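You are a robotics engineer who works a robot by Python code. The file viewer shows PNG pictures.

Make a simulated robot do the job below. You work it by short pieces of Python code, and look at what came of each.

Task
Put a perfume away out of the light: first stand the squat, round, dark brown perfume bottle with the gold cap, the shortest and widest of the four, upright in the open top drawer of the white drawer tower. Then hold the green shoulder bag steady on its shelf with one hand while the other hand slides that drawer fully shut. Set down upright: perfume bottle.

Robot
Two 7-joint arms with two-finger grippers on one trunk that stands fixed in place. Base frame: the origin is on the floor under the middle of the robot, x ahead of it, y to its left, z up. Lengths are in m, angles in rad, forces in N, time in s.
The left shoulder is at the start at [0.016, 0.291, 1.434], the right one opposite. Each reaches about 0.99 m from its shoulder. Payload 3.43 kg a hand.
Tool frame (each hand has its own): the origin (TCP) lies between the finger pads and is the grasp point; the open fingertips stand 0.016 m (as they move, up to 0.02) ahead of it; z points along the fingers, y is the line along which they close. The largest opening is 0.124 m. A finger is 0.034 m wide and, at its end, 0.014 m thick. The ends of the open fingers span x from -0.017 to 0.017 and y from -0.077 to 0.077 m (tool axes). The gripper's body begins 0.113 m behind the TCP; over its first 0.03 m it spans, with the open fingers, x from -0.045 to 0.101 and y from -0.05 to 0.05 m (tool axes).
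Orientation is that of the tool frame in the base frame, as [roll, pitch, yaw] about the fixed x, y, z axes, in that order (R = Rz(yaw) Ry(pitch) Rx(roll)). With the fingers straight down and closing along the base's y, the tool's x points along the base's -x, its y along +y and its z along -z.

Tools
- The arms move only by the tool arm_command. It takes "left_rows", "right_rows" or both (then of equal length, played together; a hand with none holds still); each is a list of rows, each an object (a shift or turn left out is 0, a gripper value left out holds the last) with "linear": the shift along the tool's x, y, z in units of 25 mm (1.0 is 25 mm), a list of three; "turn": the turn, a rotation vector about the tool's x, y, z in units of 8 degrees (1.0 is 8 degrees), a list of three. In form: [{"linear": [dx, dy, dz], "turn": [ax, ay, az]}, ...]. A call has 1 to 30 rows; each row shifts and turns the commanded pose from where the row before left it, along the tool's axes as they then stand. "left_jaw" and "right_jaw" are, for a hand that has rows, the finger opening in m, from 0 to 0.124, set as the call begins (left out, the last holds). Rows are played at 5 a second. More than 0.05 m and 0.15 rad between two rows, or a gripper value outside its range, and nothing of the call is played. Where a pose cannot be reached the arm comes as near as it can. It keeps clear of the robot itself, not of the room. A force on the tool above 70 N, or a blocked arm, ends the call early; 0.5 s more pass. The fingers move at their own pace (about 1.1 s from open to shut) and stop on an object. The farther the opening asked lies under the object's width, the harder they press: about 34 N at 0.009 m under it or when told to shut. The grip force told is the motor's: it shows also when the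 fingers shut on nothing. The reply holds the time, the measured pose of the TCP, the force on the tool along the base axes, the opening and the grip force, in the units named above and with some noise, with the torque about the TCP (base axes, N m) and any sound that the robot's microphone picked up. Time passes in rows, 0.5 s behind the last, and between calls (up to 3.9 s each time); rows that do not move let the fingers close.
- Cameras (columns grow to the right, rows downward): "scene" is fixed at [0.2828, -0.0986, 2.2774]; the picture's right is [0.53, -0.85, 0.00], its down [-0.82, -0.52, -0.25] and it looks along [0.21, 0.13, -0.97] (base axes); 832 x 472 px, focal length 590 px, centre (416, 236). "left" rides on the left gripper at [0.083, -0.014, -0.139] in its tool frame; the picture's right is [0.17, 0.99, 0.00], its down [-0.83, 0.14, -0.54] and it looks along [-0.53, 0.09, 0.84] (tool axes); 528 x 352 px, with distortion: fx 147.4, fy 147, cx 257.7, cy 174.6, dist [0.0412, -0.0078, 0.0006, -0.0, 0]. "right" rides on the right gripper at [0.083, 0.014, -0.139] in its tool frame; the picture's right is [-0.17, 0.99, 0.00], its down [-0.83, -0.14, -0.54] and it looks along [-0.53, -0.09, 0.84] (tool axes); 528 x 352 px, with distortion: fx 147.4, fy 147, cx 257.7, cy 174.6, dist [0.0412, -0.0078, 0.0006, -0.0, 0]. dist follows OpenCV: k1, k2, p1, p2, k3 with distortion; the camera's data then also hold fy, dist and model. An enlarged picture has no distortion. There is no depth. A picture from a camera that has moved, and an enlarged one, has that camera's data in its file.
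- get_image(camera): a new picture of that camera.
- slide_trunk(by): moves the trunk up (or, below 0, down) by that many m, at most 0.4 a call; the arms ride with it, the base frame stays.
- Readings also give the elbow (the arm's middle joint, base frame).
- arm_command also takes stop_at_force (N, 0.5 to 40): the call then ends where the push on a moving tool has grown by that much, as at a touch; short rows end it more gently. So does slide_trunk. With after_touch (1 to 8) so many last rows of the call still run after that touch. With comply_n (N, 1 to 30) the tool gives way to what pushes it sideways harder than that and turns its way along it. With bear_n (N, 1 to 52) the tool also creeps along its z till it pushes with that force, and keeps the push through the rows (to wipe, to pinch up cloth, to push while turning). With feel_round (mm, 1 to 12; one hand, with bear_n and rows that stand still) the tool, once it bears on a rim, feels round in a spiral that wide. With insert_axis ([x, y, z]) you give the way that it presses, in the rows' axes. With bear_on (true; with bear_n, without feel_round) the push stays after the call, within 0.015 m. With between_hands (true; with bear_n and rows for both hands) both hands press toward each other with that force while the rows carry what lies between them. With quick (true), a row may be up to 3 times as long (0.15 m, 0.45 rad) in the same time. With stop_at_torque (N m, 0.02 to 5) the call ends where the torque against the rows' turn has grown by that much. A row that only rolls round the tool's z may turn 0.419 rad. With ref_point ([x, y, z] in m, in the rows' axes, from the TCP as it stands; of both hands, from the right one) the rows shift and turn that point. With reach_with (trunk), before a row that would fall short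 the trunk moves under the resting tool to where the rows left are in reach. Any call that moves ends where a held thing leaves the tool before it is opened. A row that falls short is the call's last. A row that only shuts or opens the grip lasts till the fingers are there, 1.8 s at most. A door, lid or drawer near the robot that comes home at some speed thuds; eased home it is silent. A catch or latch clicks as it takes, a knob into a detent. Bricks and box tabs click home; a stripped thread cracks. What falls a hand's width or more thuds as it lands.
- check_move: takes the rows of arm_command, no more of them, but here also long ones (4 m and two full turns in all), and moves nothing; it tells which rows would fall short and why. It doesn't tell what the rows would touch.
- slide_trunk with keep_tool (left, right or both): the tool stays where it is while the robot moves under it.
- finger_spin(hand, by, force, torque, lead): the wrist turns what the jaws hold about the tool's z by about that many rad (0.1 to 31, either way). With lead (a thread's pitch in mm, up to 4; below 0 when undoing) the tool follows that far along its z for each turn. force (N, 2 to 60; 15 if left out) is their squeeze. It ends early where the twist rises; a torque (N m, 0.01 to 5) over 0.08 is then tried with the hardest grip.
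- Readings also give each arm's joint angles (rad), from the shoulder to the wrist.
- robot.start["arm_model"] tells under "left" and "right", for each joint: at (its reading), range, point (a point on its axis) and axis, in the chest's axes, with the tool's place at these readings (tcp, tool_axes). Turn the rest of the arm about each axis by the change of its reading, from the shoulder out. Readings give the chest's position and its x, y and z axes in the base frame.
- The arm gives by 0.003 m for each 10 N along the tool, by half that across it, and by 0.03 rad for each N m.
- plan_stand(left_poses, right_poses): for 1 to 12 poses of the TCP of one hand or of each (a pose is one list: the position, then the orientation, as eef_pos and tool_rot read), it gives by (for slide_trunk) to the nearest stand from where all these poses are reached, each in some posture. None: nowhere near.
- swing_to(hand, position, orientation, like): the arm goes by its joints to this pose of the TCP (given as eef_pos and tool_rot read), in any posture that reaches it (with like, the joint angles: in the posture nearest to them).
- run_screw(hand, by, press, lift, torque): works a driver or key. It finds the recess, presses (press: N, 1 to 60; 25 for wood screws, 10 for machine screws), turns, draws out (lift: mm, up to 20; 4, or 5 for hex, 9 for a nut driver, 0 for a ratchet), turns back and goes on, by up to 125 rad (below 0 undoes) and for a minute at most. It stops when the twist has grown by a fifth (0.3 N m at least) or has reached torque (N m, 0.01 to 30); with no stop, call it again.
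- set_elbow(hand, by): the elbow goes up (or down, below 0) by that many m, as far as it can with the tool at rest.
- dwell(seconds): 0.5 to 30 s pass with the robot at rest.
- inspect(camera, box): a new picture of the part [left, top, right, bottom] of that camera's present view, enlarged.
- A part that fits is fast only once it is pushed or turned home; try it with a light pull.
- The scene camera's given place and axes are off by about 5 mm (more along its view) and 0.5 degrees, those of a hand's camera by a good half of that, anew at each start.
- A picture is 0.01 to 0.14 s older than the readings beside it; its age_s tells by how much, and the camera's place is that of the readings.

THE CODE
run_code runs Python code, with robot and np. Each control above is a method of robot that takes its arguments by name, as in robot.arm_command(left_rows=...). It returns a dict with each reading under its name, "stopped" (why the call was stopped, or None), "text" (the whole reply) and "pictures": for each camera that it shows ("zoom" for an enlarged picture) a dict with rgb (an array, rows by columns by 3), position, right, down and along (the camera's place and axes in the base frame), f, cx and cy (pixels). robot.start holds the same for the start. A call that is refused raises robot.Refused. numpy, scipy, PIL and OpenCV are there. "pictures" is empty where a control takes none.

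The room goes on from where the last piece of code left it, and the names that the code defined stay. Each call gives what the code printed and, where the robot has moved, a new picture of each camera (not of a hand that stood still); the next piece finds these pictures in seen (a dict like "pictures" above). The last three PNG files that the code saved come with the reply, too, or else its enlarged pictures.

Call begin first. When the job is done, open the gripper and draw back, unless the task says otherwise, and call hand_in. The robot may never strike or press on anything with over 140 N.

Request:
begin()

```text
The code runs in /workdir/runs/start0.
clock: 0.0
left_eef_pos: [0.478, 0.1862, 1.4293]
left_tool_rot: [3.141, 0.001, -3.141]
left_ft_force: [-0.2, -0.3, -0.2]
left_moment: [-0.01, -0.01, 0.01]
left_grip_width: 0.1238
left_gripper_force: 0.0
left_joint angles: [2.655, 0.302, -2.061, 1.56, -1.459, 0.859, 2.655]
left_elbow: [0.2558, 0.3774, 1.7222]
right_eef_pos: [0.4099, -0.1401, 1.5286]
right_tool_rot: [3.141, 0.0, -3.141]
right_ft_force: [-0.2, -0.4, -0.6]
right_moment: [0.01, -0.03, 0.02]
right_grip_width: 0.1239
right_gripper_force: 0.1
right_joint angles: [2.939, 0.14, -2.173, 1.508, -1.459, 1.185, 2.611]
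right_elbow: [0.1728, -0.3213, 1.7826]
trunk travel left (down, up): [-0.578, 0.013]
chest position: [-0.003, -0.0011, 1.4363]
chest axes: [[0.9855, 0.0, -0.1698], [0.0, 1.0, 0.0], [0.1698, 0.0, 0.9855]]
at 0 s; pictures: scene, right, left
```

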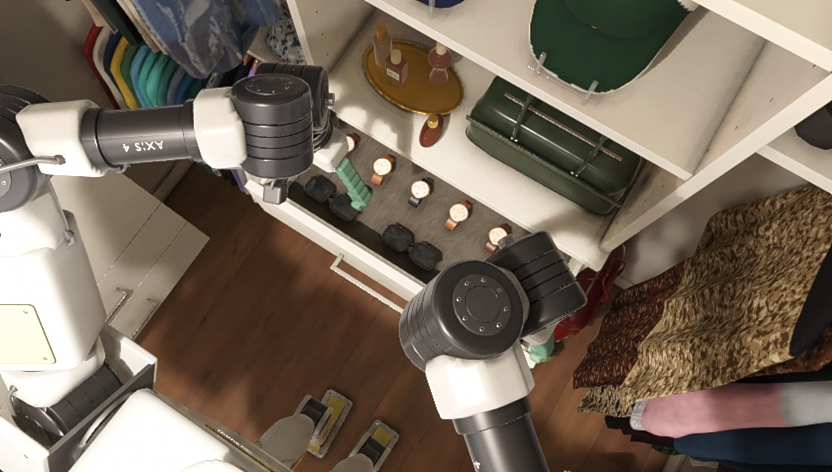

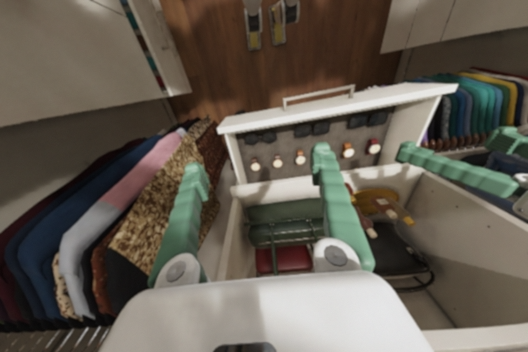

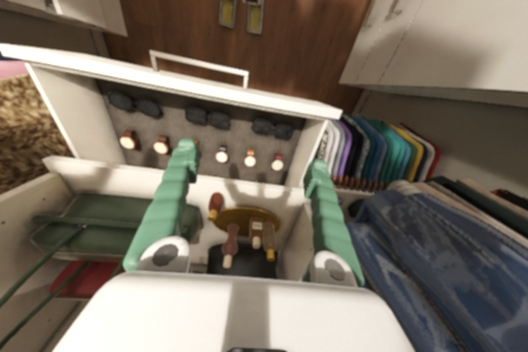

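```python
import numpy as np, cv2
from PIL import Image
s=robot.start
print(s.keys())
for k,v in s.items():
    if k not in('pictures','text'): print(k,v)
for c,p in s['pictures'].items():
    print(c,{k:v for k,v in p.items() if k!='rgb'})
z=robot.inspect(camera='scene',box=[330,10,510,160])
Image.fromarray(z['pictures']['zoom']['rgb']).save('z1.png')
print({k:v for k,v in z['pictures']['zoom'].items() if k!='rgb'}, z['pictures']['zoom']['rgb'].shape)
z2=robot.inspect(camera='scene',box=[240,0,680,330])
Image.fromarray(z2['pictures']['zoom']['rgb']).save('z2.png')
z3=robot.inspect(camera='left',box=[170,130,320,280])
Image.fromarray(z3['pictures']['zoom']['rgb']).save('z3.png')
```

```text
dict_keys(['stopped', 'text', 'clock', 'left_eef_pos', 'left_tool_rot', 'left_ft_force', 'left_moment', 'left_grip_width', 'left_gripper_force', 'left_joint angles', 'left_elbow', 'right_eef_pos', 'right_tool_rot', 'right_ft_force', 'right_moment', 'right_grip_width', 'right_gripper_force', 'right_joint angles', 'right_elbow', 'trunk travel left (down, up)', 'chest position', 'chest axes', 'pictures', 'arm_model'])
stopped None
clock 0.0
left_eef_pos [0.478, 0.1862, 1.4293]
left_tool_rot [3.141, 0.001, -3.141]
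left_ft_force [-0.2, -0.3, -0.2]
left_moment [-0.01, -0.01, 0.01]
left_grip_width 0.1238
left_gripper_force 0.0
left_joint angles [2.655, 0.302, -2.061, 1.56, -1.459, 0.859, 2.655]
left_elbow [0.2558, 0.3774, 1.7222]
right_eef_pos [0.4099, -0.1401, 1.5286]
right_tool_rot [3.141, 0.0, -3.141]
right_ft_force [-0.2, -0.4, -0.6]
right_moment [0.01, -0.03, 0.02]
right_grip_width 0.1239
right_gripper_force 0.1
right_joint angles [2.939, 0.14, -2.173, 1.508, -1.459, 1.185, 2.611]
right_elbow [0.1728, -0.3213, 1.7826]
trunk travel left (down, up) [-0.578, 0.013]
chest position [-0.003, -0.0011, 1.4363]
chest axes [[0.9855, 0.0, -0.1698], [0.0, 1.0, 0.0], [0.1698, 0.0, 0.9855]]
arm_model {'left': {'at': [2.65517, 0.30194, -2.06123, 1.56067, -1.45997, 0.85835, 2.65465], 'range': [[-1.15192, 2.96706], [-0.40143, 2.56563], [-2.56563, 2.56563], [0.03491, 2.51327], [-1.46608, 1.46608], [-2.00713, 2.00713], [-3.00197, 3.00197]], 'point': [[0.02, 0.2161, 0.0], [0.02, 0.291, 0.0], [0.0715, 0.3253, 0.0974], [0.209, 0.3784, 0.3252], [0.3726, 0.1575, 0.3578], [0.4344, 0.1859, 0.3153], [0.4438, 0.1859, 0.261]], 'axis': [[0.0, -1.0, 0.0], [-0.884, 0.0, 0.4675], [-0.4463, -0.2974, -0.844], [0.7144, 0.4497, -0.5362], [-0.4408, -0.3059, -0.8439], [-0.4611, 0.8838, -0.0795], [-0.1698, 0.0001, 0.9855]], 'slides': [False, False, False, False, False, False, False], 'tcp': [0.476, 0.1859, 0.0738], 'tool_axes': [[-0.9855, 0.0, -0.1698], [0.0, 1.0, -0.0001], [0.1698, -0.0001, -0.9855]]}, 'right': {'at': [2.93896, 0.13998, -2.17363, 1.50779, -1.45997, 1.18473, 2.61084], 'range': [[-1.15192, 2.96706], [-0.40143, 2.56563], [-2.56563, 2.56563], [0.03491, 2.51327], [-1.46608, 1.46608], [-2.00713, 2.00713], [-3.00197, 3.00197]], 'point': [[0.02, -0.216, 0.0], [0.02, -0.291, 0.0], [0.043, -0.3071, 0.112], [0.1153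, -0.3185, 0.3732], [0.2827, -0.1032, 0.4206], [0.351, -0.1408, 0.4018], [0.3604, -0.1408, 0.3476]], 'axis': [[0.0, -1.0, 0.0], [0.9795, 0.0, -0.2013], [0.1993, -0.1396, 0.9699], [-0.791, 0.5614, 0.2433], [0.1625, -0.1906, 0.9681], [0.4987, 0.8625, 0.0861], [0.17, 0.0001, -0.9854]], 'slides': [False, False, False, False, False, False, False], 'tcp': [0.3927, -0.1408, 0.1603], 'tool_axes': [[-0.9854, -0.0001, -0.17], [-0.0001, 1.0, 0.0001], [0.17, 0.0001, -0.9854]]}}
scene {'position': array([ 0.2828, -0.0986,  2.2774]), 'right': array([ 0.5325, -0.8464,  0.    ]), 'down': array([-0.8191, -0.5153, -0.2519]), 'along': array([ 0.2132,  0.1341, -0.9678]), 'f': 589.6, 'cx': 416.0, 'cy': 236.0, 'age_s': 0.039}
right {'position': array([ 0.3287, -0.1274,  1.6659]), 'right': array([1.651e-01, 9.863e-01, 3.000e-04]), 'down': array([ 0.8302, -0.1391,  0.5397]), 'along': array([ 0.5323, -0.0888, -0.8419]), 'f': 147.4, 'cx': 257.7, 'cy': 174.6, 'fy': 147.0, 'dist': array([ 0.0412, -0.0078,  0.0006, -0.    ,  0.    ]), 'model': 'radial', 'age_s': 0.026}
left {'position': array([0.3932, 0.1727, 1.5676]), 'right': array([-0.1651,  0.9863,  0.    ]), 'down': array([0.8299, 0.1389, 0.5403]), 'along': array([ 0.5329,  0.0892, -0.8415]), 'f': 147.4, 'cx': 257.7, 'cy': 174.6, 'fy': 147.0, 'dist': array([ 0.0412, -0.0078,  0.0006, -0.    ,  0.    ]), 'model': 'radial', 'age_s': 0.034}
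{'position': array([ 0.2828, -0.0986,  2.2774]), 'right': array([ 0.5325, -0.8464,  0.    ]), 'down': array([-0.8191, -0.5153, -0.2519]), 'along': array([ 0.2132,  0.1341, -0.9678]), 'f': 1855.3, 'cx': 403.4, 'cy': 711.1, 'age_s': 0.039} (472, 832, 3)
at 0 s; pictures: z1.png, z2.png, z3.png
```

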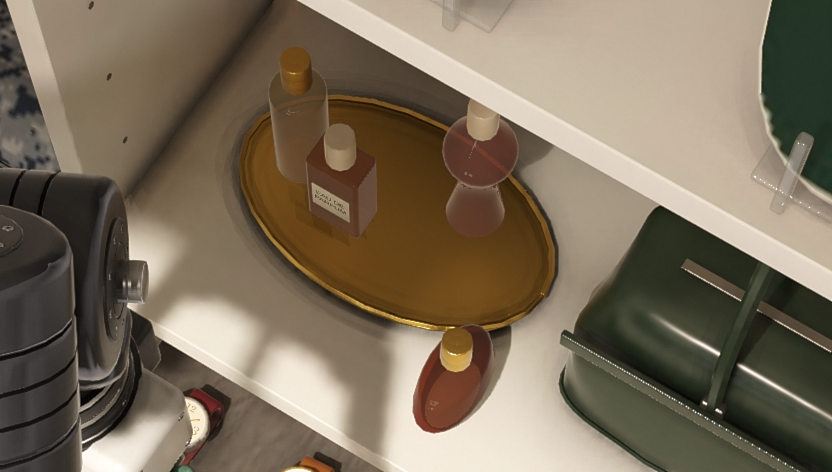

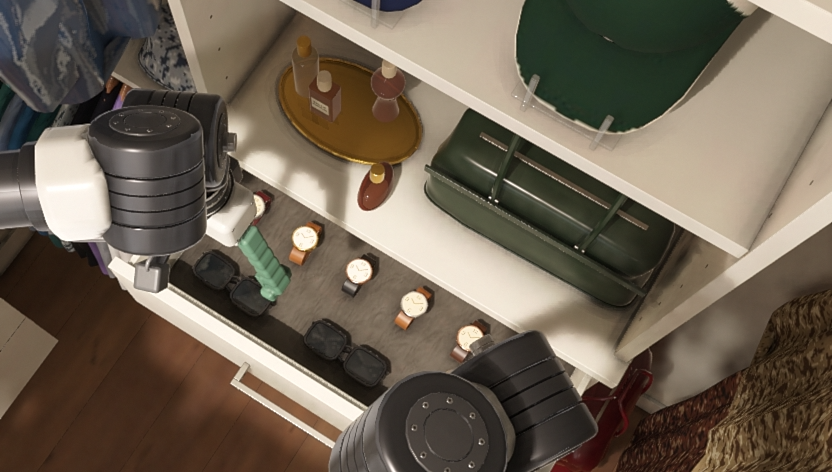

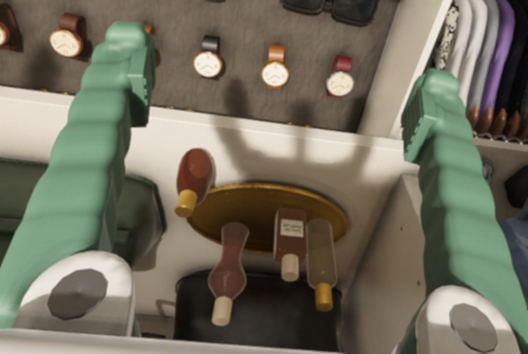

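```python
from scipy.spatial.transform import Rotation as Rot
def ray(p,u,v):
    if 'dist' in p and p.get('dist') is not None:
        K=np.array([[p['f'],0,p['cx']],[0,p.get('fy',p['f']),p['cy']],[0,0,1.]])
        xy=cv2.undistortPointsIter(np.array([[[u,v]]],float),K,np.array(p['dist'],float),None,None,(cv2.TERM_CRITERIA_COUNT|cv2.TERM_CRITERIA_EPS,100,1e-9))[0,0]
    else:
        xy=np.array([(u-p['cx'])/p['f'],(v-p['cy'])/p.get('fy',p['f'])])
    d=np.array(p['right'])*xy[0]+np.array(p['down'])*xy[1]+np.array(p['along'])
    return np.array(p['position']),d/np.linalg.norm(d)
def proj(p,X):
    X=np.atleast_2d(X)-np.array(p['position'])
    c=np.stack([X@p['right'],X@p['down'],X@p['along']],1)
    K=np.array([[p['f'],0,p['cx']],[0,p.get('fy',p['f']),p['cy']],[0,0,1.]])
    d=np.array(p['dist'],float) if p.get('dist') is not None else np.zeros(5)
    return cv2.projectPoints(c,np.zeros(3),np.zeros(3),K,d)[0][:,0]
def tri(*obs):
    A=np.zeros((3,3));b=np.zeros(3);rs=[]
    for p,u,v in obs:
        o,d=ray(p,u,v);M=np.eye(3)-np.outer(d,d);A+=M;b+=M@o;rs.append((o,M))
    X=np.linalg.solve(A,b)
    return X.round(4),[round(float(np.linalg.norm(M@(X-o))),4) for o,M in rs]
def onplane(p,u,v,ax,val):
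    o,d=ray(p,u,v);t=(val-o[ax])/d[ax];return (o+t*d).round(4)
def zoom(cam,box,name=None):
    p=robot.inspect(camera=cam,box=box)['pictures']['zoom']
    if name: Image.fromarray(p['rgb']).save(name)
    return p
Z1=z['pictures']['zoom'];Z2=z2['pictures']['zoom'];Z3=z3['pictures']['zoom']
S0=s['pictures']
print('cap top',tri((Z1,457,341),(Z3,185,210)))
print('cap1',tri((Z1,295,57),(Z3,324,305)))
print('cap2',tri((Z1,340,134),(Z3,290,275)))
print('watch',tri((Z2,305,237),(Z3,275,74)),tri((Z2,359,270),(Z3,208,63)),tri((Z2,469,337),(Z3,66,42)))
ZR=zoom('right',[205,70,470,250],'a.png')
ZL=zoom('left',[0,30,350,260],'b.png')
ZS=zoom('scene',[230,150,480,330],'c.png')
```

```text
cap top (array([0.6836, 0.1161, 1.3319]), [0.0048, 0.0048])
cap1 (array([0.7715, 0.2751, 1.3636]), [0.0056, 0.0056])
cap2 (array([0.7526, 0.2342, 1.3452]), [0.0057, 0.0057])
watch (array([0.6133, 0.1883, 1.1561]), [0.0063, 0.0063]) (array([0.6125, 0.0991, 1.1547]), [0.0056, 0.0056]) (array([ 0.612 , -0.0789,  1.1537]), [0.0041, 0.0041])
at 0 s; pictures: a.png, b.png, c.png
```

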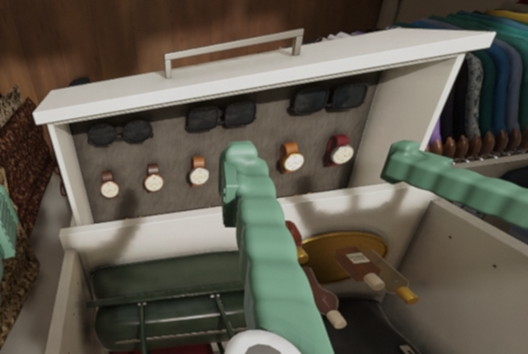

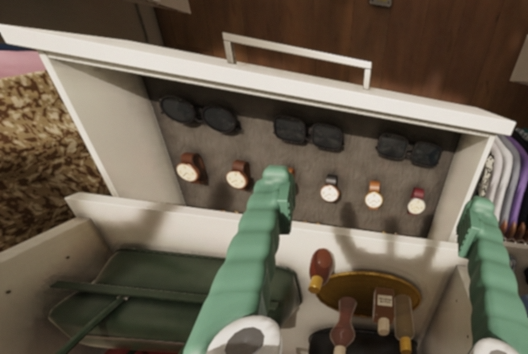

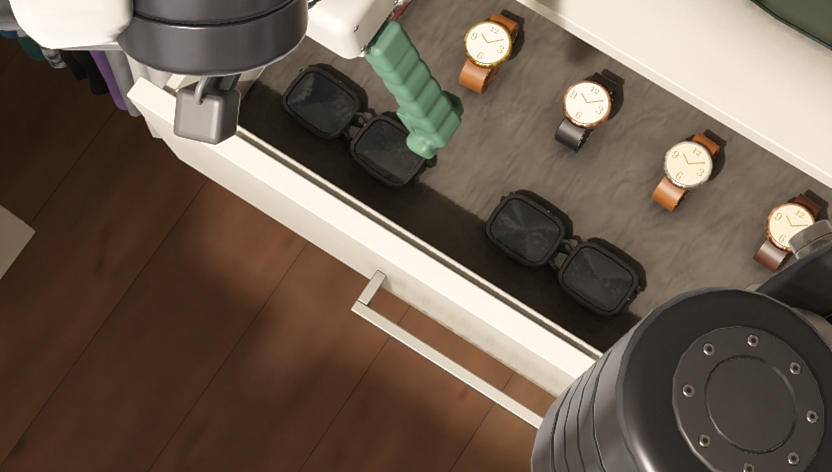

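```python
print('handle L corner',tri((ZR,302,31),(ZL,370,63),(ZS,354,308)))
print('handle R corner',tri((ZR,165,56),(ZL,224,34)))
print('handle L root',tri((ZR,298,53),(ZL,367,87),(ZS,381,274)))
print('front top left outer',tri((ZR,494,33),(ZL,516,124),(ZS,128,93)))
print('front top left inner',tri((ZR,491,45),(ZL,511,134),(ZS,141,78)))
print('watch red',tri((ZR,342,154),(ZL,416,206)))
print('watch or',tri((ZR,292,162),(ZL,374,200),(ZS,488,42)))
print('watch 5',tri((ZR,153,184),(ZL,237,179),(ZS,791,223)))
print('watch 6',tri((ZR,110,190),(ZL,187,172)))
print('shelf corner R',tri((ZR,60,231),(ZL,66,197)))
print('cap1',tri((ZR,412,299),(Z3,324,305),(Z1,295,57)))
for u,v in [(130,310),(400,470)]:
    print([onplane(Z1,u,v,2,zz) for zz in (1.24,1.26,1.28)])
for u,v in [(0,88),(400,140)]:
    print([onplane(Z3,u,v,2,zz) for zz in (1.24,1.26,1.28)])
for k in ('scene','left','right'):
    Image.fromarray(S0[k]['rgb']).resize((S0[k]['rgb'].shape[1]*2,S0[k]['rgb'].shape[0]*2),Image.LANCZOS).save(k+'.png')
```

```text
handle L corner (array([0.389 , 0.1517, 1.1583]), [0.0075, 0.0055, 0.0097])
handle R corner (array([ 0.3891, -0.0574,  1.1577]), [0.0037, 0.0037])
handle L root (array([0.4199, 0.1506, 1.1566]), [0.0061, 0.0053, 0.0087])
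front top left outer (array([0.4286, 0.3775, 1.2036]), [0.0039, 0.006, 0.0042])
front top left inner (array([0.4422, 0.3734, 1.21  ]), [0.0038, 0.006, 0.0042])
watch red (array([0.6282, 0.2797, 1.1199]), [0.0013, 0.0013])
watch or (array([0.6293, 0.191 , 1.1198]), [0.006, 0.0054, 0.0106])
watch 5 (array([ 0.6205, -0.088 ,  1.1399]), [0.0093, 0.0047, 0.0098])
watch 6 (array([ 0.6216, -0.1851,  1.1365]), [0.0031, 0.0031])
shelf corner R (array([ 0.6248, -0.2723,  1.2581]), [0.001, 0.001])
cap1 (array([0.7762, 0.2761, 1.3574]), [0.0034, 0.005, 0.0072])
[array([0.637 , 0.3219, 1.24  ]), array([0.6301, 0.3138, 1.26  ]), array([0.6233, 0.3057, 1.28  ])]
[array([0.6363, 0.1262, 1.24  ]), array([0.6295, 0.1219, 1.26  ]), array([0.6227, 0.1175, 1.28  ])]
[array([ 0.6293, -0.1059,  1.24  ]), array([ 0.6149, -0.0889,  1.26  ]), array([ 0.6004, -0.0719,  1.28  ])]
[array([0.6262, 0.3389, 1.24  ]), array([0.6119, 0.3288, 1.26  ]), array([0.5977, 0.3186, 1.28  ])]
at 0 s; pictures: scene.png, left.png, right.png
```

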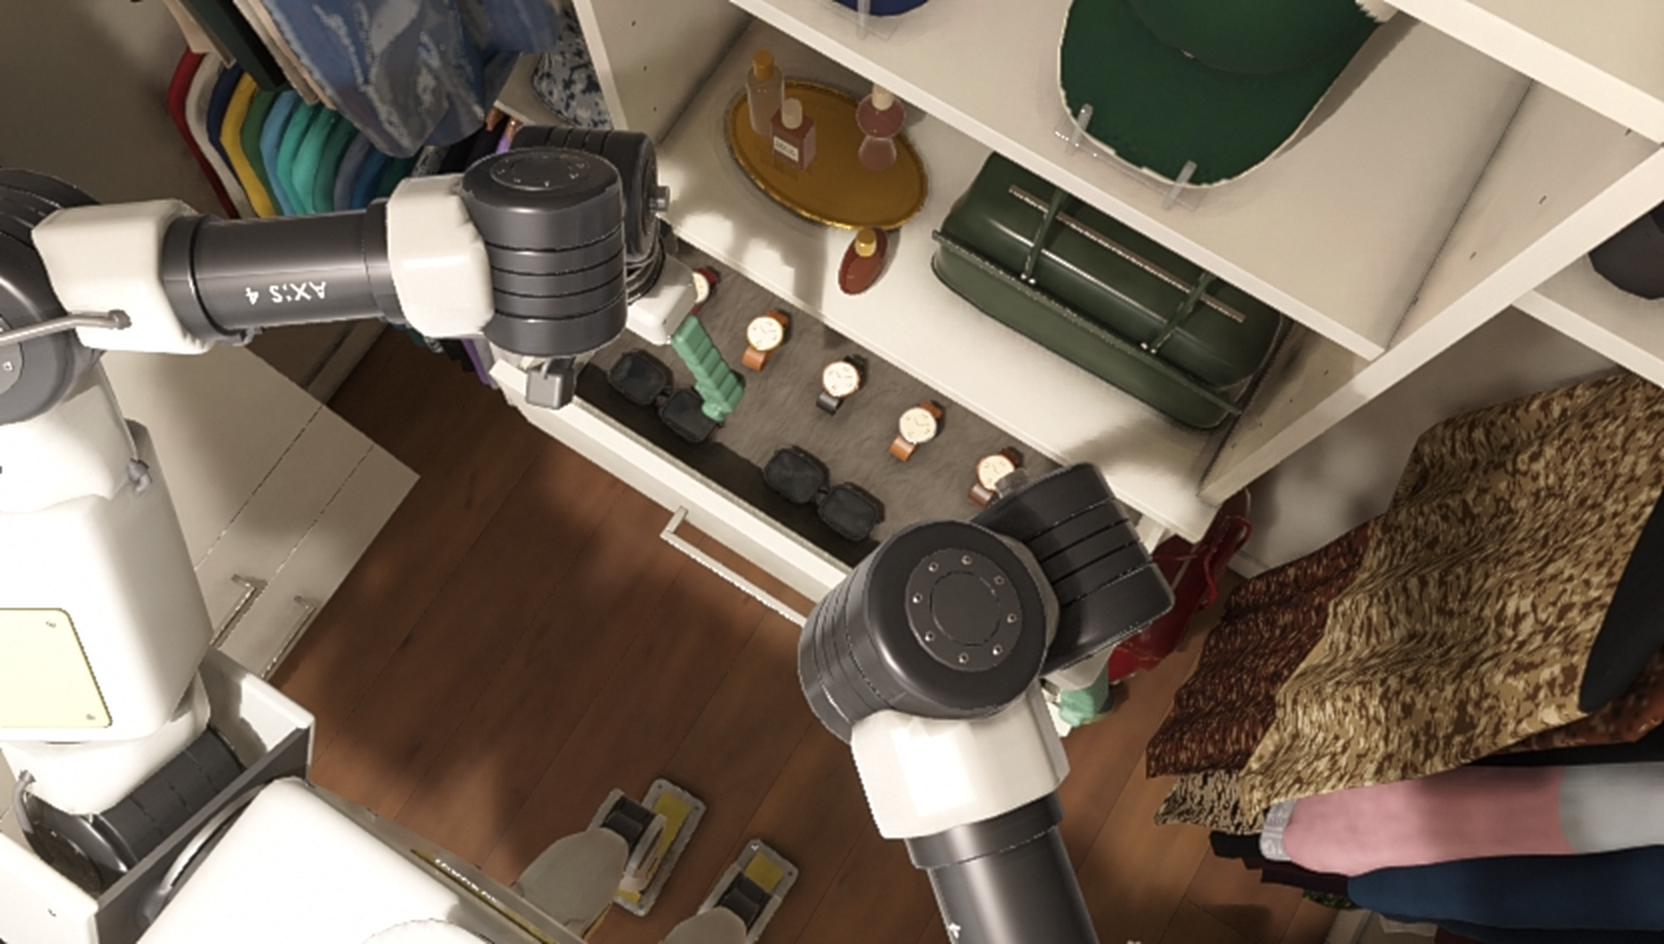

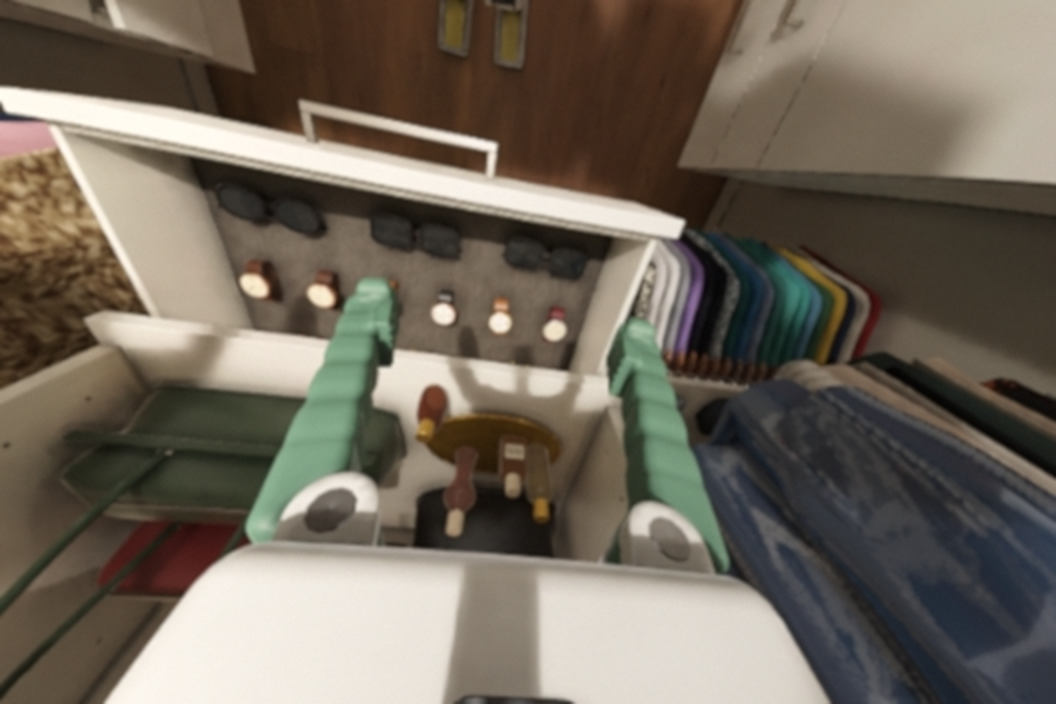

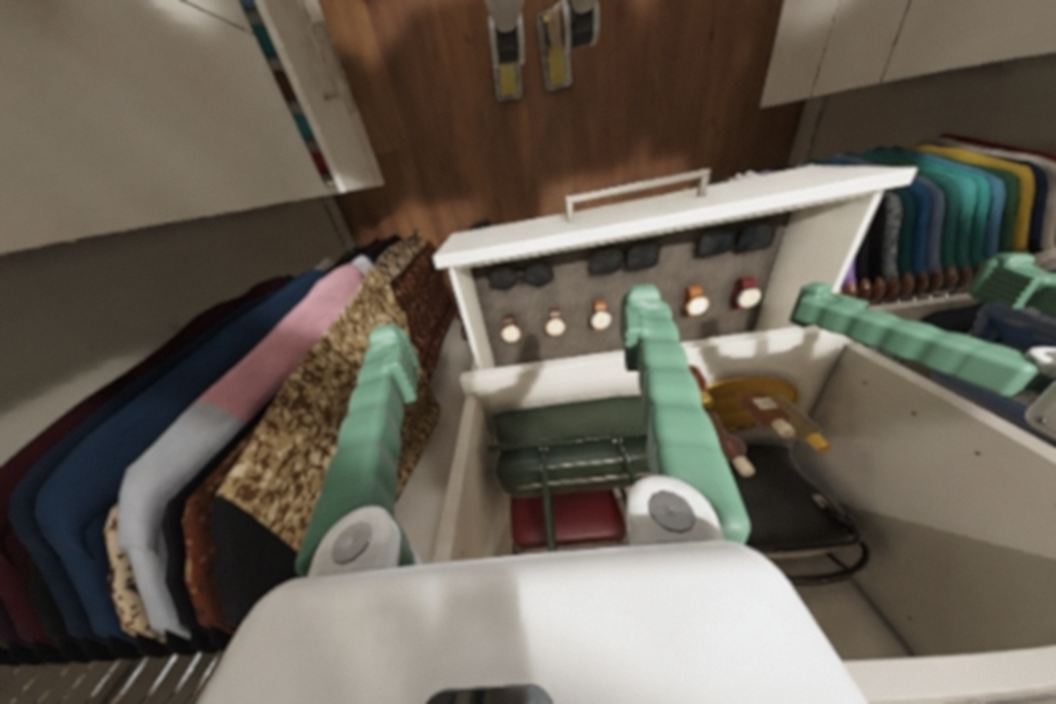

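```python
SC=S0['scene'];L0=S0['left'];R0=S0['right']
print('upper shelf edge')
for u,v in [(732,0),(1000,155),(1378,358)]:
    print([onplane(SC,u/2,v/2,0,xx) for xx in (0.62,0.64,0.66)])
for u,v in [(850,662),(1050,650)]:
    print([onplane(R0,u/2,v/2,0,xx) for xx in (0.62,0.64,0.66)])
print('floor corner lines L')
for u,v in [(565,368),(605,240),(253,327),(192,160)]:
    print([onplane(L0,u/2,v/2,2,zz) for zz in (1.06,1.08,1.10,1.12)])
print('R')
for u,v in [(757,328),(788,215),(495,363),(470,270)]:
    print([onplane(R0,u/2,v/2,2,zz) for zz in (1.06,1.08,1.10,1.12)])

last={}
def upd(r):
    for k,v in r.items():
        if k not in('pictures','text'): last[k]=v
    return r
upd(s)
def pose(h):
    return np.array(last[h+'_eef_pos']),Rot.from_euler('xyz',last[h+'_tool_rot']).as_matrix()
def rows_between(p0,R0_,p1,R1,step=0.02,astep=0.08,n=None):
    rv=Rot.from_matrix(R0_.T@R1).as_rotvec()
    if n is None: n=int(max(1,np.ceil(np.linalg.norm(p1-p0)/step),np.ceil(np.linalg.norm(rv)/astep)))
    rows=[];R=R0_.copy();dp=(p1-p0)/n
    for i in range(n):
        rows.append({'linear':(R.T@dp/0.025).tolist(),'turn':(rv/n/np.radians(8)).tolist()})
        R=R@Rot.from_rotvec(rv/n).as_matrix()
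    return rows
def brief(r,h):
    print(h,'pos',r[h+'_eef_pos'],'rot',r[h+'_tool_rot'],'F',r[h+'_ft_force'],'M',r[h+'_moment'],'w',r[h+'_grip_width'],'gf',r[h+'_gripper_force'],'elb',r[h+'_elbow'],'q',r[h+'_joint angles'],'stopped',r['stopped'])
def extra(r):
    for l in r['text'].splitlines():
        if not (l.startswith(('left_','right_','clock','chest','trunk travel'))): print('  >',l)
def move(h,p=None,R=None,jaw=None,step=0.02,astep=0.08,hold=0,**kw):
    p0,R0_=pose(h)
    p=p0 if p is None else np.array(p,float);R=R0_ if R is None else R
    rows=rows_between(p0,R0_,p,R,step,astep)+[{'linear':[0,0,0]}]*hold
    for i in range(0,len(rows),30):
        a={h+'_rows':rows[i:i+30]}
        if jaw is not None: a[h+'_jaw']=jaw
        r=upd(robot.arm_command(**a,**kw))
        if r['stopped']: break
    brief(r,h);extra(r)
    return r
def check(h,*wps):
    p0,R0_=pose(h);rows=[]
    for p,R in wps:
        p=np.array(p,float);rows+=rows_between(p0,R0_,p,R,n=max(1,28//len(wps)));p0,R0_=p,R
    r=robot.check_move(**{h+'_rows':rows});print(r['text']);return r
RD=np.diag([-1.,1,-1])
def ori(tilt=0,yaw=0,side=0):
    # tilt: fingers lean forward (+x) by deg; side: lean toward +y; yaw about base z
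    return Rot.from_euler('z',yaw,degrees=True).as_matrix()@Rot.from_euler('x',side,degrees=True).as_matrix()@Rot.from_euler('y',-tilt,degrees=True).as_matrix()@RD
print(ori(30).round(2))
```

```text
upper shelf edge
[array([0.62  , 0.1816, 1.6879]), array([0.64  , 0.1983, 1.6529]), array([0.66  , 0.2149, 1.618 ])]
[array([0.62  , 0.0021, 1.6814]), array([0.64  , 0.008 , 1.6461]), array([0.66  , 0.014 , 1.6107])]
[array([ 0.62  , -0.2287,  1.6871]), array([ 0.64  , -0.2364,  1.6521]), array([ 0.66  , -0.2442,  1.6171])]
[array([0.62  , 0.0295, 1.6099]), array([0.64  , 0.0402, 1.6061]), array([0.66  , 0.051 , 1.6022])]
[array([0.62  , 0.1387, 1.6102]), array([0.64  , 0.157 , 1.6064]), array([0.66  , 0.1753, 1.6026])]
floor corner lines L
[array([0.7443, 0.3386, 1.06  ]), array([0.7304, 0.3321, 1.08  ]), array([0.7166, 0.3255, 1.1   ]), array([0.7028, 0.319 , 1.12  ])]
[array([0.4797, 0.3362, 1.06  ]), array([0.4763, 0.3298, 1.08  ]), array([0.4729, 0.3234, 1.1   ]), array([0.4695, 0.3169, 1.12  ])]
[array([ 0.7471, -0.2743,  1.06  ]), array([ 0.7332, -0.2567,  1.08  ]), array([ 0.7192, -0.2391,  1.1   ]), array([ 0.7053, -0.2214,  1.12  ])]
[array([ 0.4769, -0.2738,  1.06  ]), array([ 0.4736, -0.2562,  1.08  ]), array([ 0.4703, -0.2386,  1.1   ]), array([ 0.467, -0.221,  1.12 ])]
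R
[array([0.7458, 0.3622, 1.06  ]), array([0.732, 0.346, 1.08 ]), array([0.7183, 0.3299, 1.1   ]), array([0.7045, 0.3137, 1.12  ])]
[array([0.5041, 0.3525, 1.06  ]), array([0.4983, 0.3367, 1.08  ]), array([0.4925, 0.3208, 1.1   ]), array([0.4867, 0.305 , 1.12  ])]
[array([ 0.7441, -0.2488,  1.06  ]), array([ 0.7304, -0.2447,  1.08  ]), array([ 0.7167, -0.2407,  1.1   ]), array([ 0.7029, -0.2367,  1.12  ])]
[array([ 0.5031, -0.2519,  1.06  ]), array([ 0.4973, -0.2478,  1.08  ]), array([ 0.4916, -0.2437,  1.1   ]), array([ 0.4858, -0.2396,  1.12  ])]
[[-0.87  0.    0.5 ]
 [ 0.    1.    0.  ]
 [-0.5   0.   -0.87]]
at 0 s; pictures: none, as the robot has not moved
```

```python
def ortho(p,zz,xr,yr,res=0.001,grid=0.05):
    xs=np.arange(xr[1],xr[0],-res);ys=np.arange(yr[1],yr[0],-res)
    Y,X=np.meshgrid(ys,xs)
    P=np.stack([X.ravel(),Y.ravel(),np.full(X.size,zz)],1)
    Q=P-np.array(p['position']);c=np.stack([Q@p['right'],Q@p['down'],Q@p['along']],1)
    x=c[:,0]/c[:,2];y=c[:,1]/c[:,2]
    if p.get('dist') is not None:
        k1,k2,p1,p2,k3=p['dist'];r2=x*x+y*y;f=1+k1*r2+k2*r2**2+k3*r2**3
        x,y=x*f+2*p1*x*y+p2*(r2+2*x*x),y*f+p1*(r2+2*y*y)+2*p2*x*y
    u=(x*p['f']+p['cx']).reshape(X.shape).astype(np.float32);v=(y*p.get('fy',p['f'])+p['cy']).reshape(X.shape).astype(np.float32)
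    im=cv2.remap(np.ascontiguousarray(p['rgb']),u,v,cv2.INTER_CUBIC)
    for gx in np.arange(np.ceil(xr[0]/grid)*grid,xr[1],grid):
        r=int(round((xr[1]-gx)/res));cv2.line(im,(0,r),(im.shape[1],r),(0,255,255),1);cv2.putText(im,'%.2f'%gx,(2,r-2),0,0.45,(255,0,0),1)
    for gy in np.arange(np.ceil(yr[0]/grid)*grid,yr[1],grid):
        c_=int(round((yr[1]-gy)/res));cv2.line(im,(c_,0),(c_,im.shape[0]),(0,255,255),1);cv2.putText(im,'%.2f'%gy,(c_+2,12),0,0.45,(255,0,0),1)
    return im
Image.fromarray(ortho(Z2,1.11,(0.42,0.76),(-0.28,0.36),0.0006)).save('a.png')
Image.fromarray(ortho(ZL,1.11,(0.42,0.76),(-0.28,0.36),0.0006)).save('b.png')
Image.fromarray(ortho(Z1,1.285,(0.6,0.84),(0.0,0.34),0.0004,0.02)).save('c.png')
```

```text
at 0 s; pictures: a.png, b.png, c.png
```

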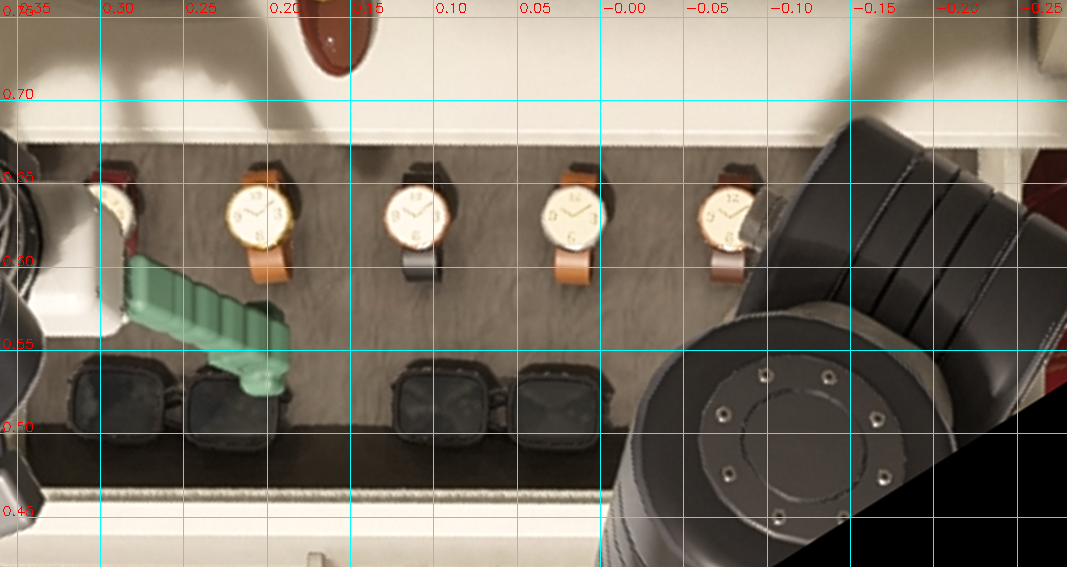

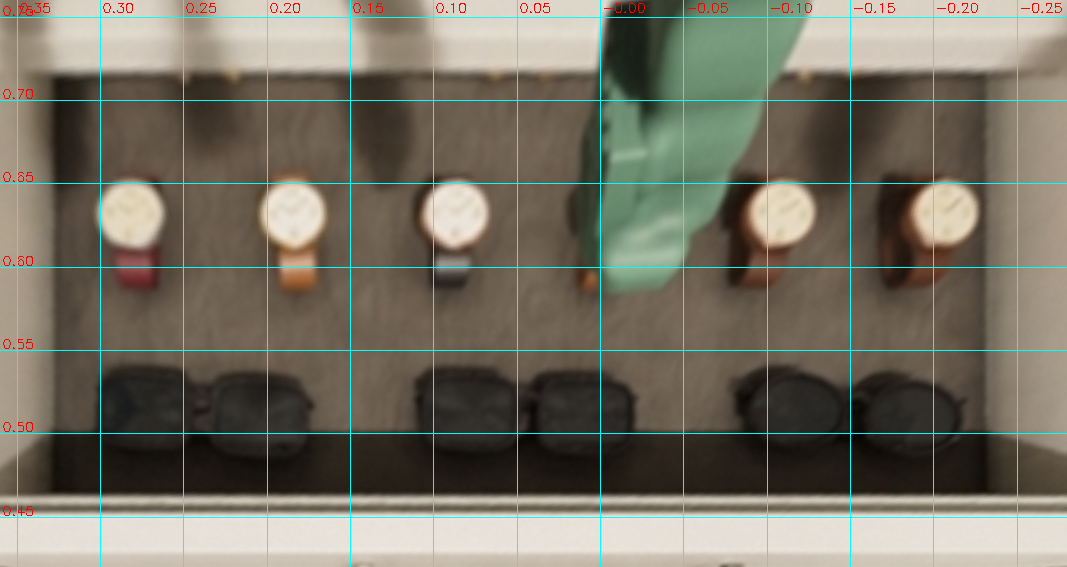

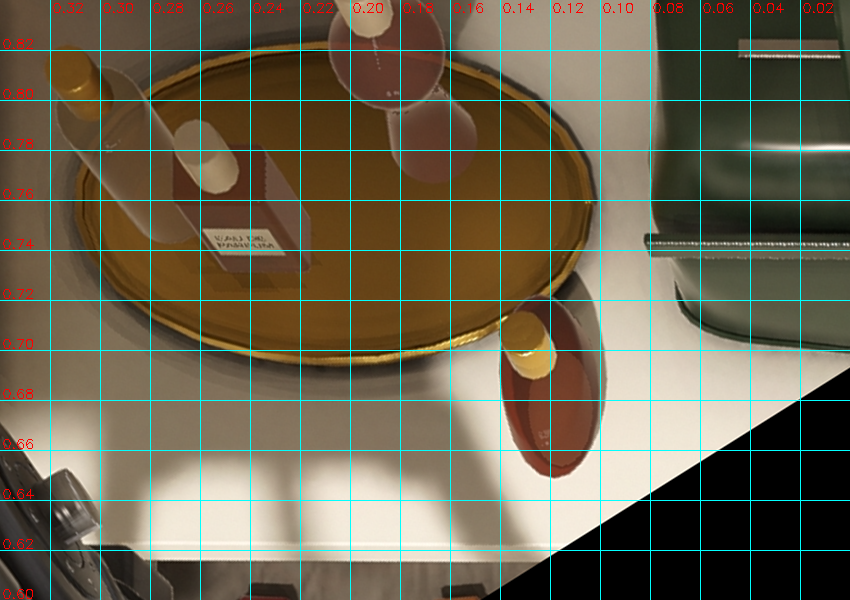

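```python
AM=s['arm_model']
def fk(h,q=None,cp=None,ca=None):
    m=AM[h];q=np.array(last[h+'_joint angles'] if q is None else q)
    cp=np.array(last['chest position'] if cp is None else cp);ca=np.array(last['chest axes'] if ca is None else ca)
    R=np.eye(3);t=np.zeros(3);pts=[];axs=[]
    for i in range(7):
        p=np.array(m['point'][i]);a=np.array(m['axis'][i]);a=a/np.linalg.norm(a)
        pts.append(R@p+t);axs.append(R@a)
        Ri=Rot.from_rotvec(a*(q[i]-m['at'][i])).as_matrix();ti=p-Ri@p
        t=R@ti+t;R=R@Ri
    tcp=R@np.array(m['tcp'])+t;T=R@np.array(m['tool_axes']).T
    B=ca.T
    return [(cp+B@p).round(3) for p in pts],[(B@a).round(2) for a in axs],cp+B@tcp,B@T
print(fk('left'))
check('left',([0.52,0.12,1.40],ori(35)))
FL=np.diag([-1.,-1,1])
def eul(R): return Rot.from_matrix(R).as_euler('xyz').tolist()
print(robot.plan_stand(left_poses=[[0.685,0.116,1.29]+eul(ori(24)@FL),[0.56,0.143,1.14]+eul(ori(24)@FL),[0.55,0.13,1.33]+eul(ori(24)@FL)])['text'])
```

```text
([array([0.017, 0.215, 1.433]), array([0.017, 0.29 , 1.433]), array([0.084, 0.324, 1.52 ]), array([0.258, 0.377, 1.721]), array([0.425, 0.156, 1.726]), array([0.479, 0.185, 1.673]), array([0.479, 0.185, 1.618])], [array([ 0., -1.,  0.]), array([-0.79,  0.  ,  0.61]), array([-0.58, -0.3 , -0.76]), array([ 0.61,  0.45, -0.65]), array([-0.58, -0.31, -0.76]), array([-0.47,  0.88, -0.  ]), array([0., 0., 1.])], array([0.4787547 , 0.18443086, 1.42832306]), array([[-1.00004228e+00,  6.93188306e-05, -7.82488250e-05],
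       [ 8.64204063e-05,  9.99998793e-01, -1.55656127e-03],
       [ 7.81144003e-05, -1.55511669e-03, -1.00004108e+00]]))
left hand would fall short: row 19, 25, 27 (row 19: joint 5, 7 at its end (1 is at the shoulder); short by 0.004 m and 0.017 rad; another posture of the arm reaches the last pose; with reach_with the robot looks for a place from which the rows are in reach)
by: 0.0
at 0 s; pictures: scene
```

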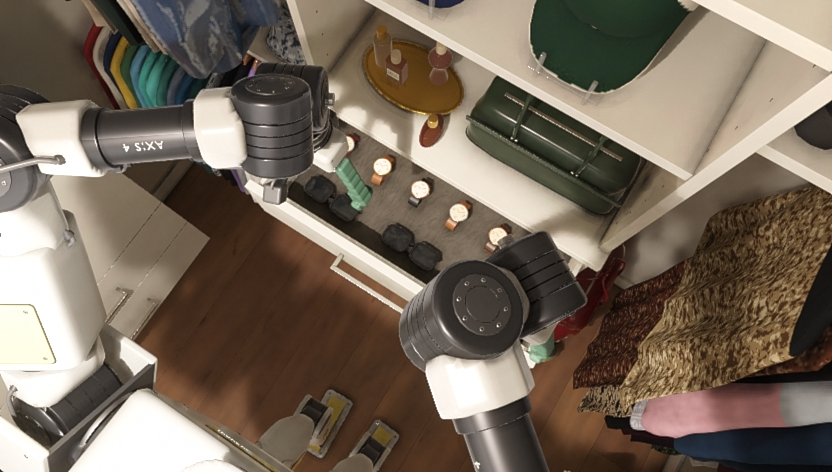

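```python
p0,_=pose('left')
RP=ori(24)@FL
r=check('left',(p0,ori(0,-90)),(p0,ori(0,-179)),([0.56,0.13,1.39],RP),([0.685,0.116,1.29],RP),([0.565,0.14,1.32],RP),([0.565,0.143,1.135],RP))
print({k:v for k,v in r.items() if k not in('pictures',)})
```

```text
every row is in reach
{'stopped': None, 'text': 'every row is in reach', 'every row is in reach': ''}
at 0 s; pictures: scene
```

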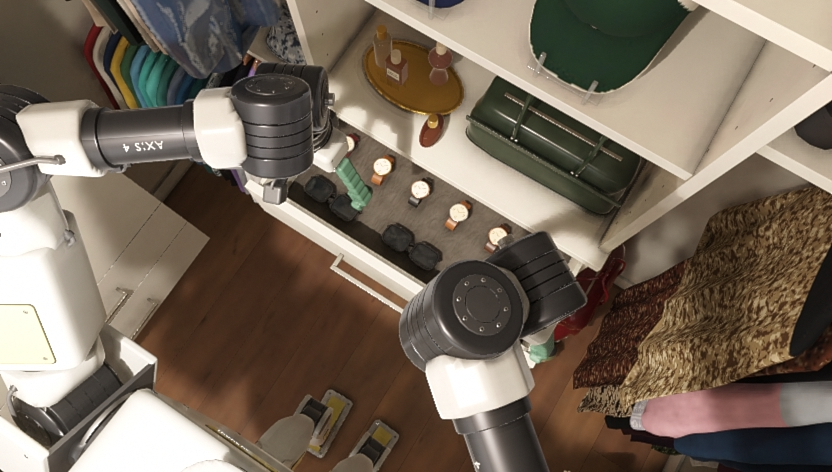

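```python
r=move('left',[0.47,0.18,1.41],ori(0,-90),astep=0.12)
V1=r['pictures']['left']
V1z=zoom('left',[60,0,460,267],'a.png')
r=move('left',[0.47,0.17,1.40],ori(0,-175),astep=0.12)
r=move('left',[0.54,0.135,1.39],RP)
V2=r['pictures']['left']
V2z=zoom('left',[130,20,430,220],'b.png')
print(fk('left')[0])
```

```text
left pos [0.4708, 0.1792, 1.4092] rot [-3.141, 0.002, 1.57] F [0.0, -0.3, 0.5] M [0.03, 0.02, -0.02] w 0.1238 gf 0.1 elb [0.2364, 0.3713, 1.741] q [2.752, 0.281, -2.208, 1.679, -1.206, 0.913, 1.248] stopped None
  > left joints allow a turn about the tool's z of: [4.363, -1.745]
Traceback (most recent call last):
  File "code8", line 3, in <module>
    V1=r['pictures']['left']
       ~~~~~~~~~~~~~^^^^^^^^
KeyError: 'left'
at 3 s; pictures: scene, left
```

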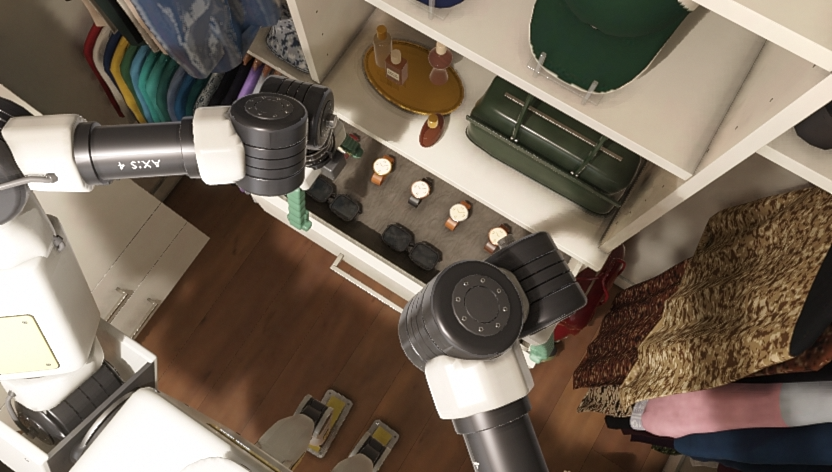

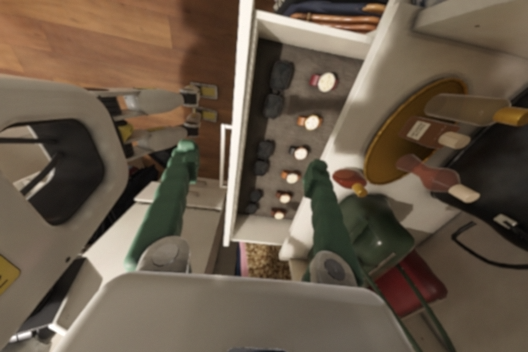

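```python
V1=robot.get_image(camera='left')['pictures']['left']
V1z=zoom('left',[200,0,530,260],'a.png')
V1b=zoom('left',[315,155,390,205],'c.png')
r=move('left',[0.47,0.17,1.40],ori(0,-175),astep=0.12)
r=move('left',[0.54,0.135,1.39],RP)
V2=robot.get_image(camera='left')['pictures']['left']
V2z=zoom('left',[130,0,430,200],'b.png')
print(fk('left')[0])
```

```text
Traceback (most recent call last):
  File "code9", line 3, in <module>
    V1z=zoom('left',[200,0,530,260],'a.png')
  File "code2", line 26, in zoom
    p=robot.inspect(camera=cam,box=box)['pictures']['zoom']
      ~~~~~~~~~~~~~^^^^^^^^^^^^^^^^^^^^
Refused: 530 is not a number from 0 to 528
at 3 s; pictures: none, as the robot has not moved
```

```python
V1z=zoom('left',[200,10,520,260],'a.png')
V1b=zoom('left',[315,155,390,205],'c.png')
r=move('left',[0.47,0.17,1.40],ori(0,-175),astep=0.12)
r=move('left',[0.54,0.135,1.39],RP)
V2=robot.get_image(camera='left')['pictures']['left']
V2z=zoom('left',[130,0,430,200],'b.png')
print(fk('left')[0])
```

```text
left pos [0.4693, 0.1707, 1.4019] rot [-3.139, 0.0, 0.084] F [-0.2, 0.3, 1.2] M [-0.01, 0.03, 0.01] w 0.1238 gf 0.1 elb [0.2432, 0.3708, 1.7335] q [2.731, 0.276, -2.18, 1.689, -1.203, 0.89, -0.202] stopped None
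  > left joints allow a turn about the tool's z of: [2.967, -3.142]
left pos [0.5404, 0.1347, 1.3884] rot [3.141, -0.416, 0.002] F [-0.2, -0.2, -0.5] M [0.01, 0.01, 0.02] w 0.1238 gf 0.0 elb [0.2604, 0.3715, 1.7213] q [2.639, 0.29, -2.065, 1.81, -1.127, 0.374, -0.08] stopped None
  > left joints allow a turn about the tool's z of: [3.142, -3.142]
[array([0.015, 0.215, 1.434]), array([0.015, 0.29 , 1.434]), array([0.083, 0.323, 1.521]), array([0.26 , 0.373, 1.721]), array([0.385, 0.132, 1.669]), array([0.442, 0.134, 1.612]), array([0.464, 0.134, 1.562])]
at 8 s; pictures: scene, left, a.png, c.png, b.png
```

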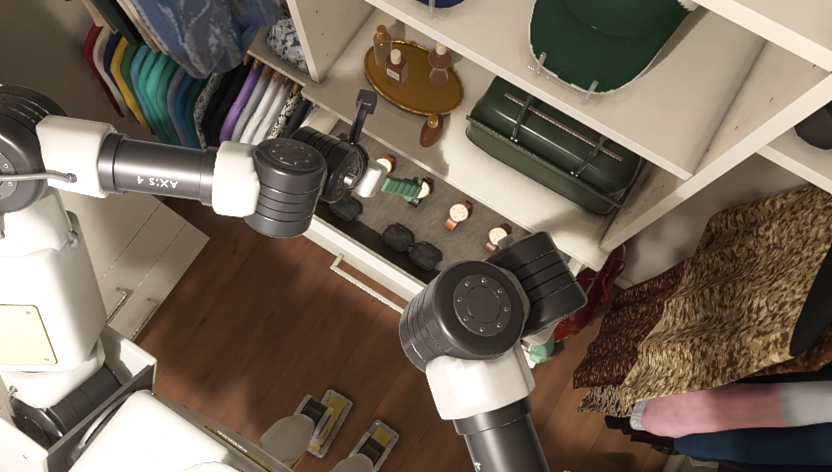

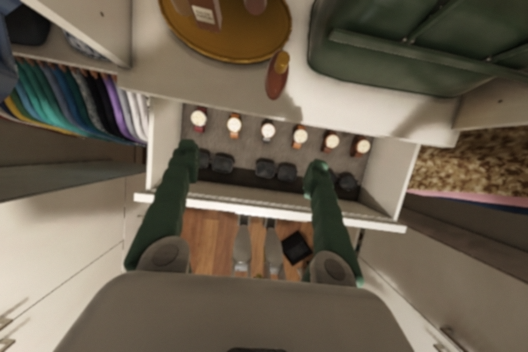

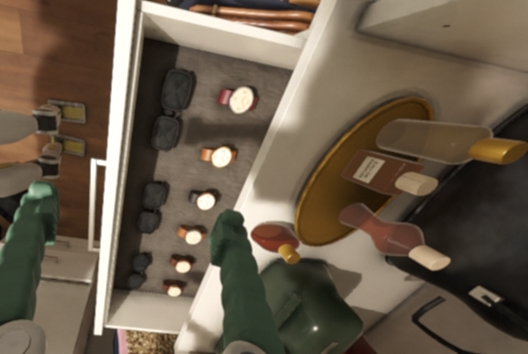

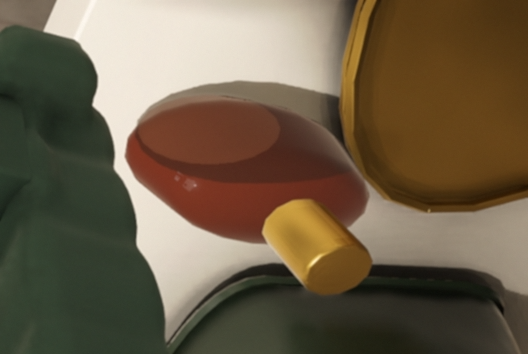

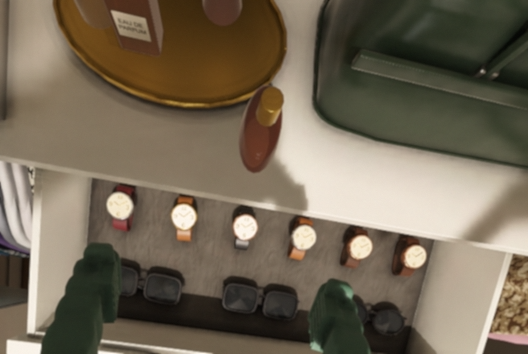

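```python
V2b=zoom('left',[235,42,325,102],'a.png')
print('cap',tri((V1b,338,272),(Z3,185,210),(V2z,273,95)))
for nm,a,b,c in [('red',(243,99),(416,206),(120,206)),('or',(224,157),(374,200),(184,213)),('blk',(205,200),(330,192),(245,226))]:
    print(nm,tri((V1z,*a),(ZL,*b),(V2z,*c)))
Image.fromarray(ortho(V2z,1.11,(0.42,0.70),(-0.1,0.36),0.0005,0.02)).save('b.png')
Image.fromarray(ortho(V1z,1.11,(0.42,0.70),(-0.1,0.36),0.0005,0.02)).save('c.png')
```

```text
cap (array([0.6906, 0.1133, 1.3232]), [0.0037, 0.0029, 0.0064])
red (array([0.6226, 0.2838, 1.1263]), [0.0027, 0.0057, 0.0045])
or (array([0.6278, 0.1901, 1.1202]), [0.0025, 0.0043, 0.0061])
blk (array([0.6247, 0.0943, 1.1145]), [0.0046, 0.0048, 0.0063])
at 8 s; pictures: a.png, b.png, c.png
```

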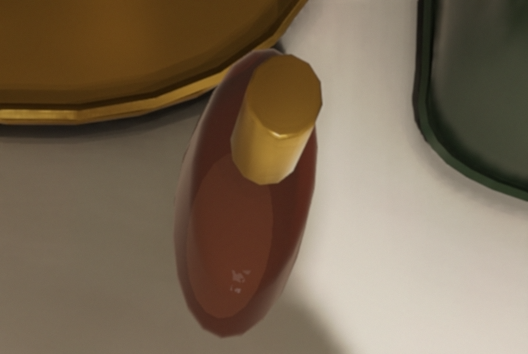

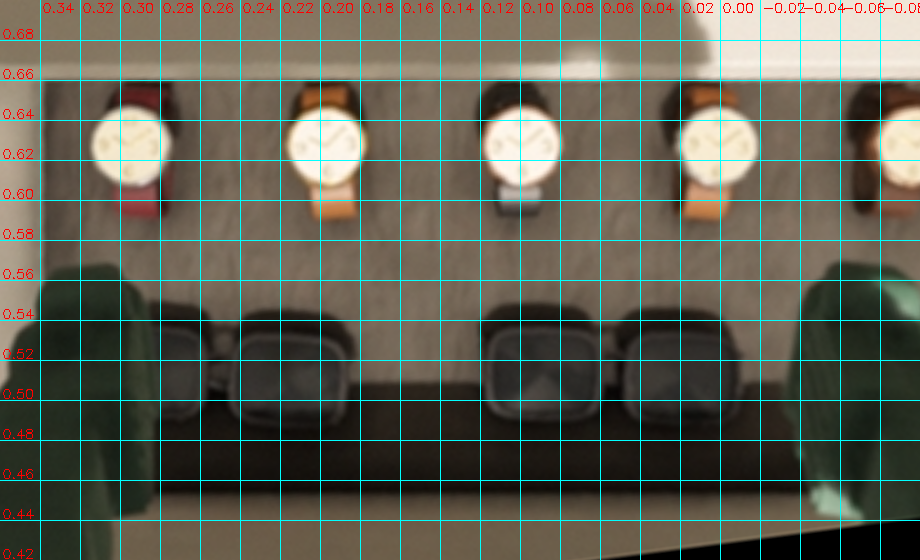

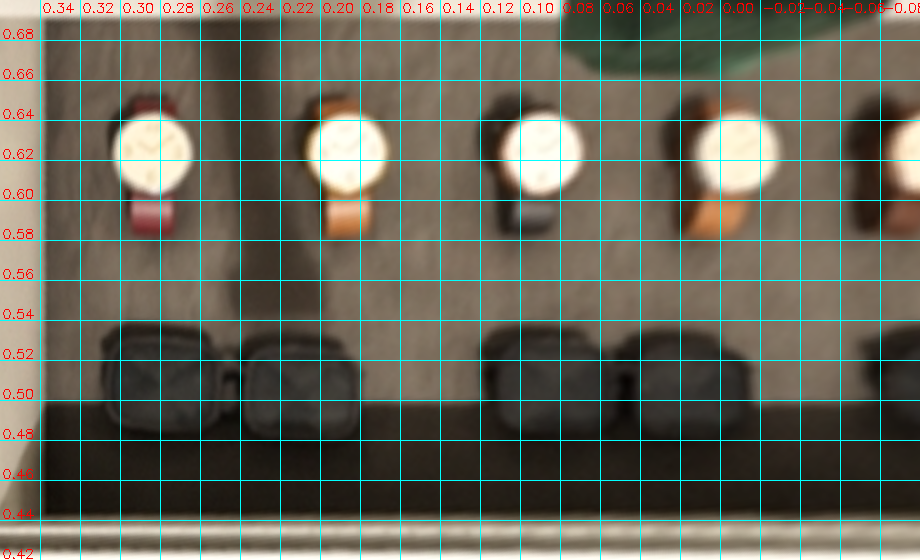

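```python
zt=RP[:,2]
r=move('left',np.array([0.688,0.114,1.285])-0.10*zt,RP,jaw=0.085)
V3=robot.get_image(camera='left')['pictures']['left']
V3z=zoom('left',[130,60,430,260],'a.png')
V3b=zoom('left',[210,90,315,160],'b.png')
print(fk('left')[0])
```

```text
left pos [0.6478, 0.1144, 1.376] rot [3.136, -0.419, 0.005] F [0.0, -0.7, 0.2] M [0.03, 0.03, 0.0] w 0.0849 gf 0.0 elb [0.3014, 0.3111, 1.6852] q [2.501, 0.117, -2.182, 1.382, -1.068, 0.442, -0.295] stopped None
  > left joints allow a turn about the tool's z of: [2.967, -3.491]
[array([0.015, 0.215, 1.434]), array([0.015, 0.29 , 1.434]), array([0.098, 0.304, 1.514]), array([0.306, 0.309, 1.688]), array([0.488, 0.104, 1.653]), array([0.548, 0.114, 1.6  ]), array([0.57 , 0.114, 1.55 ])]
at 10 s; pictures: scene, left, a.png, b.png
```

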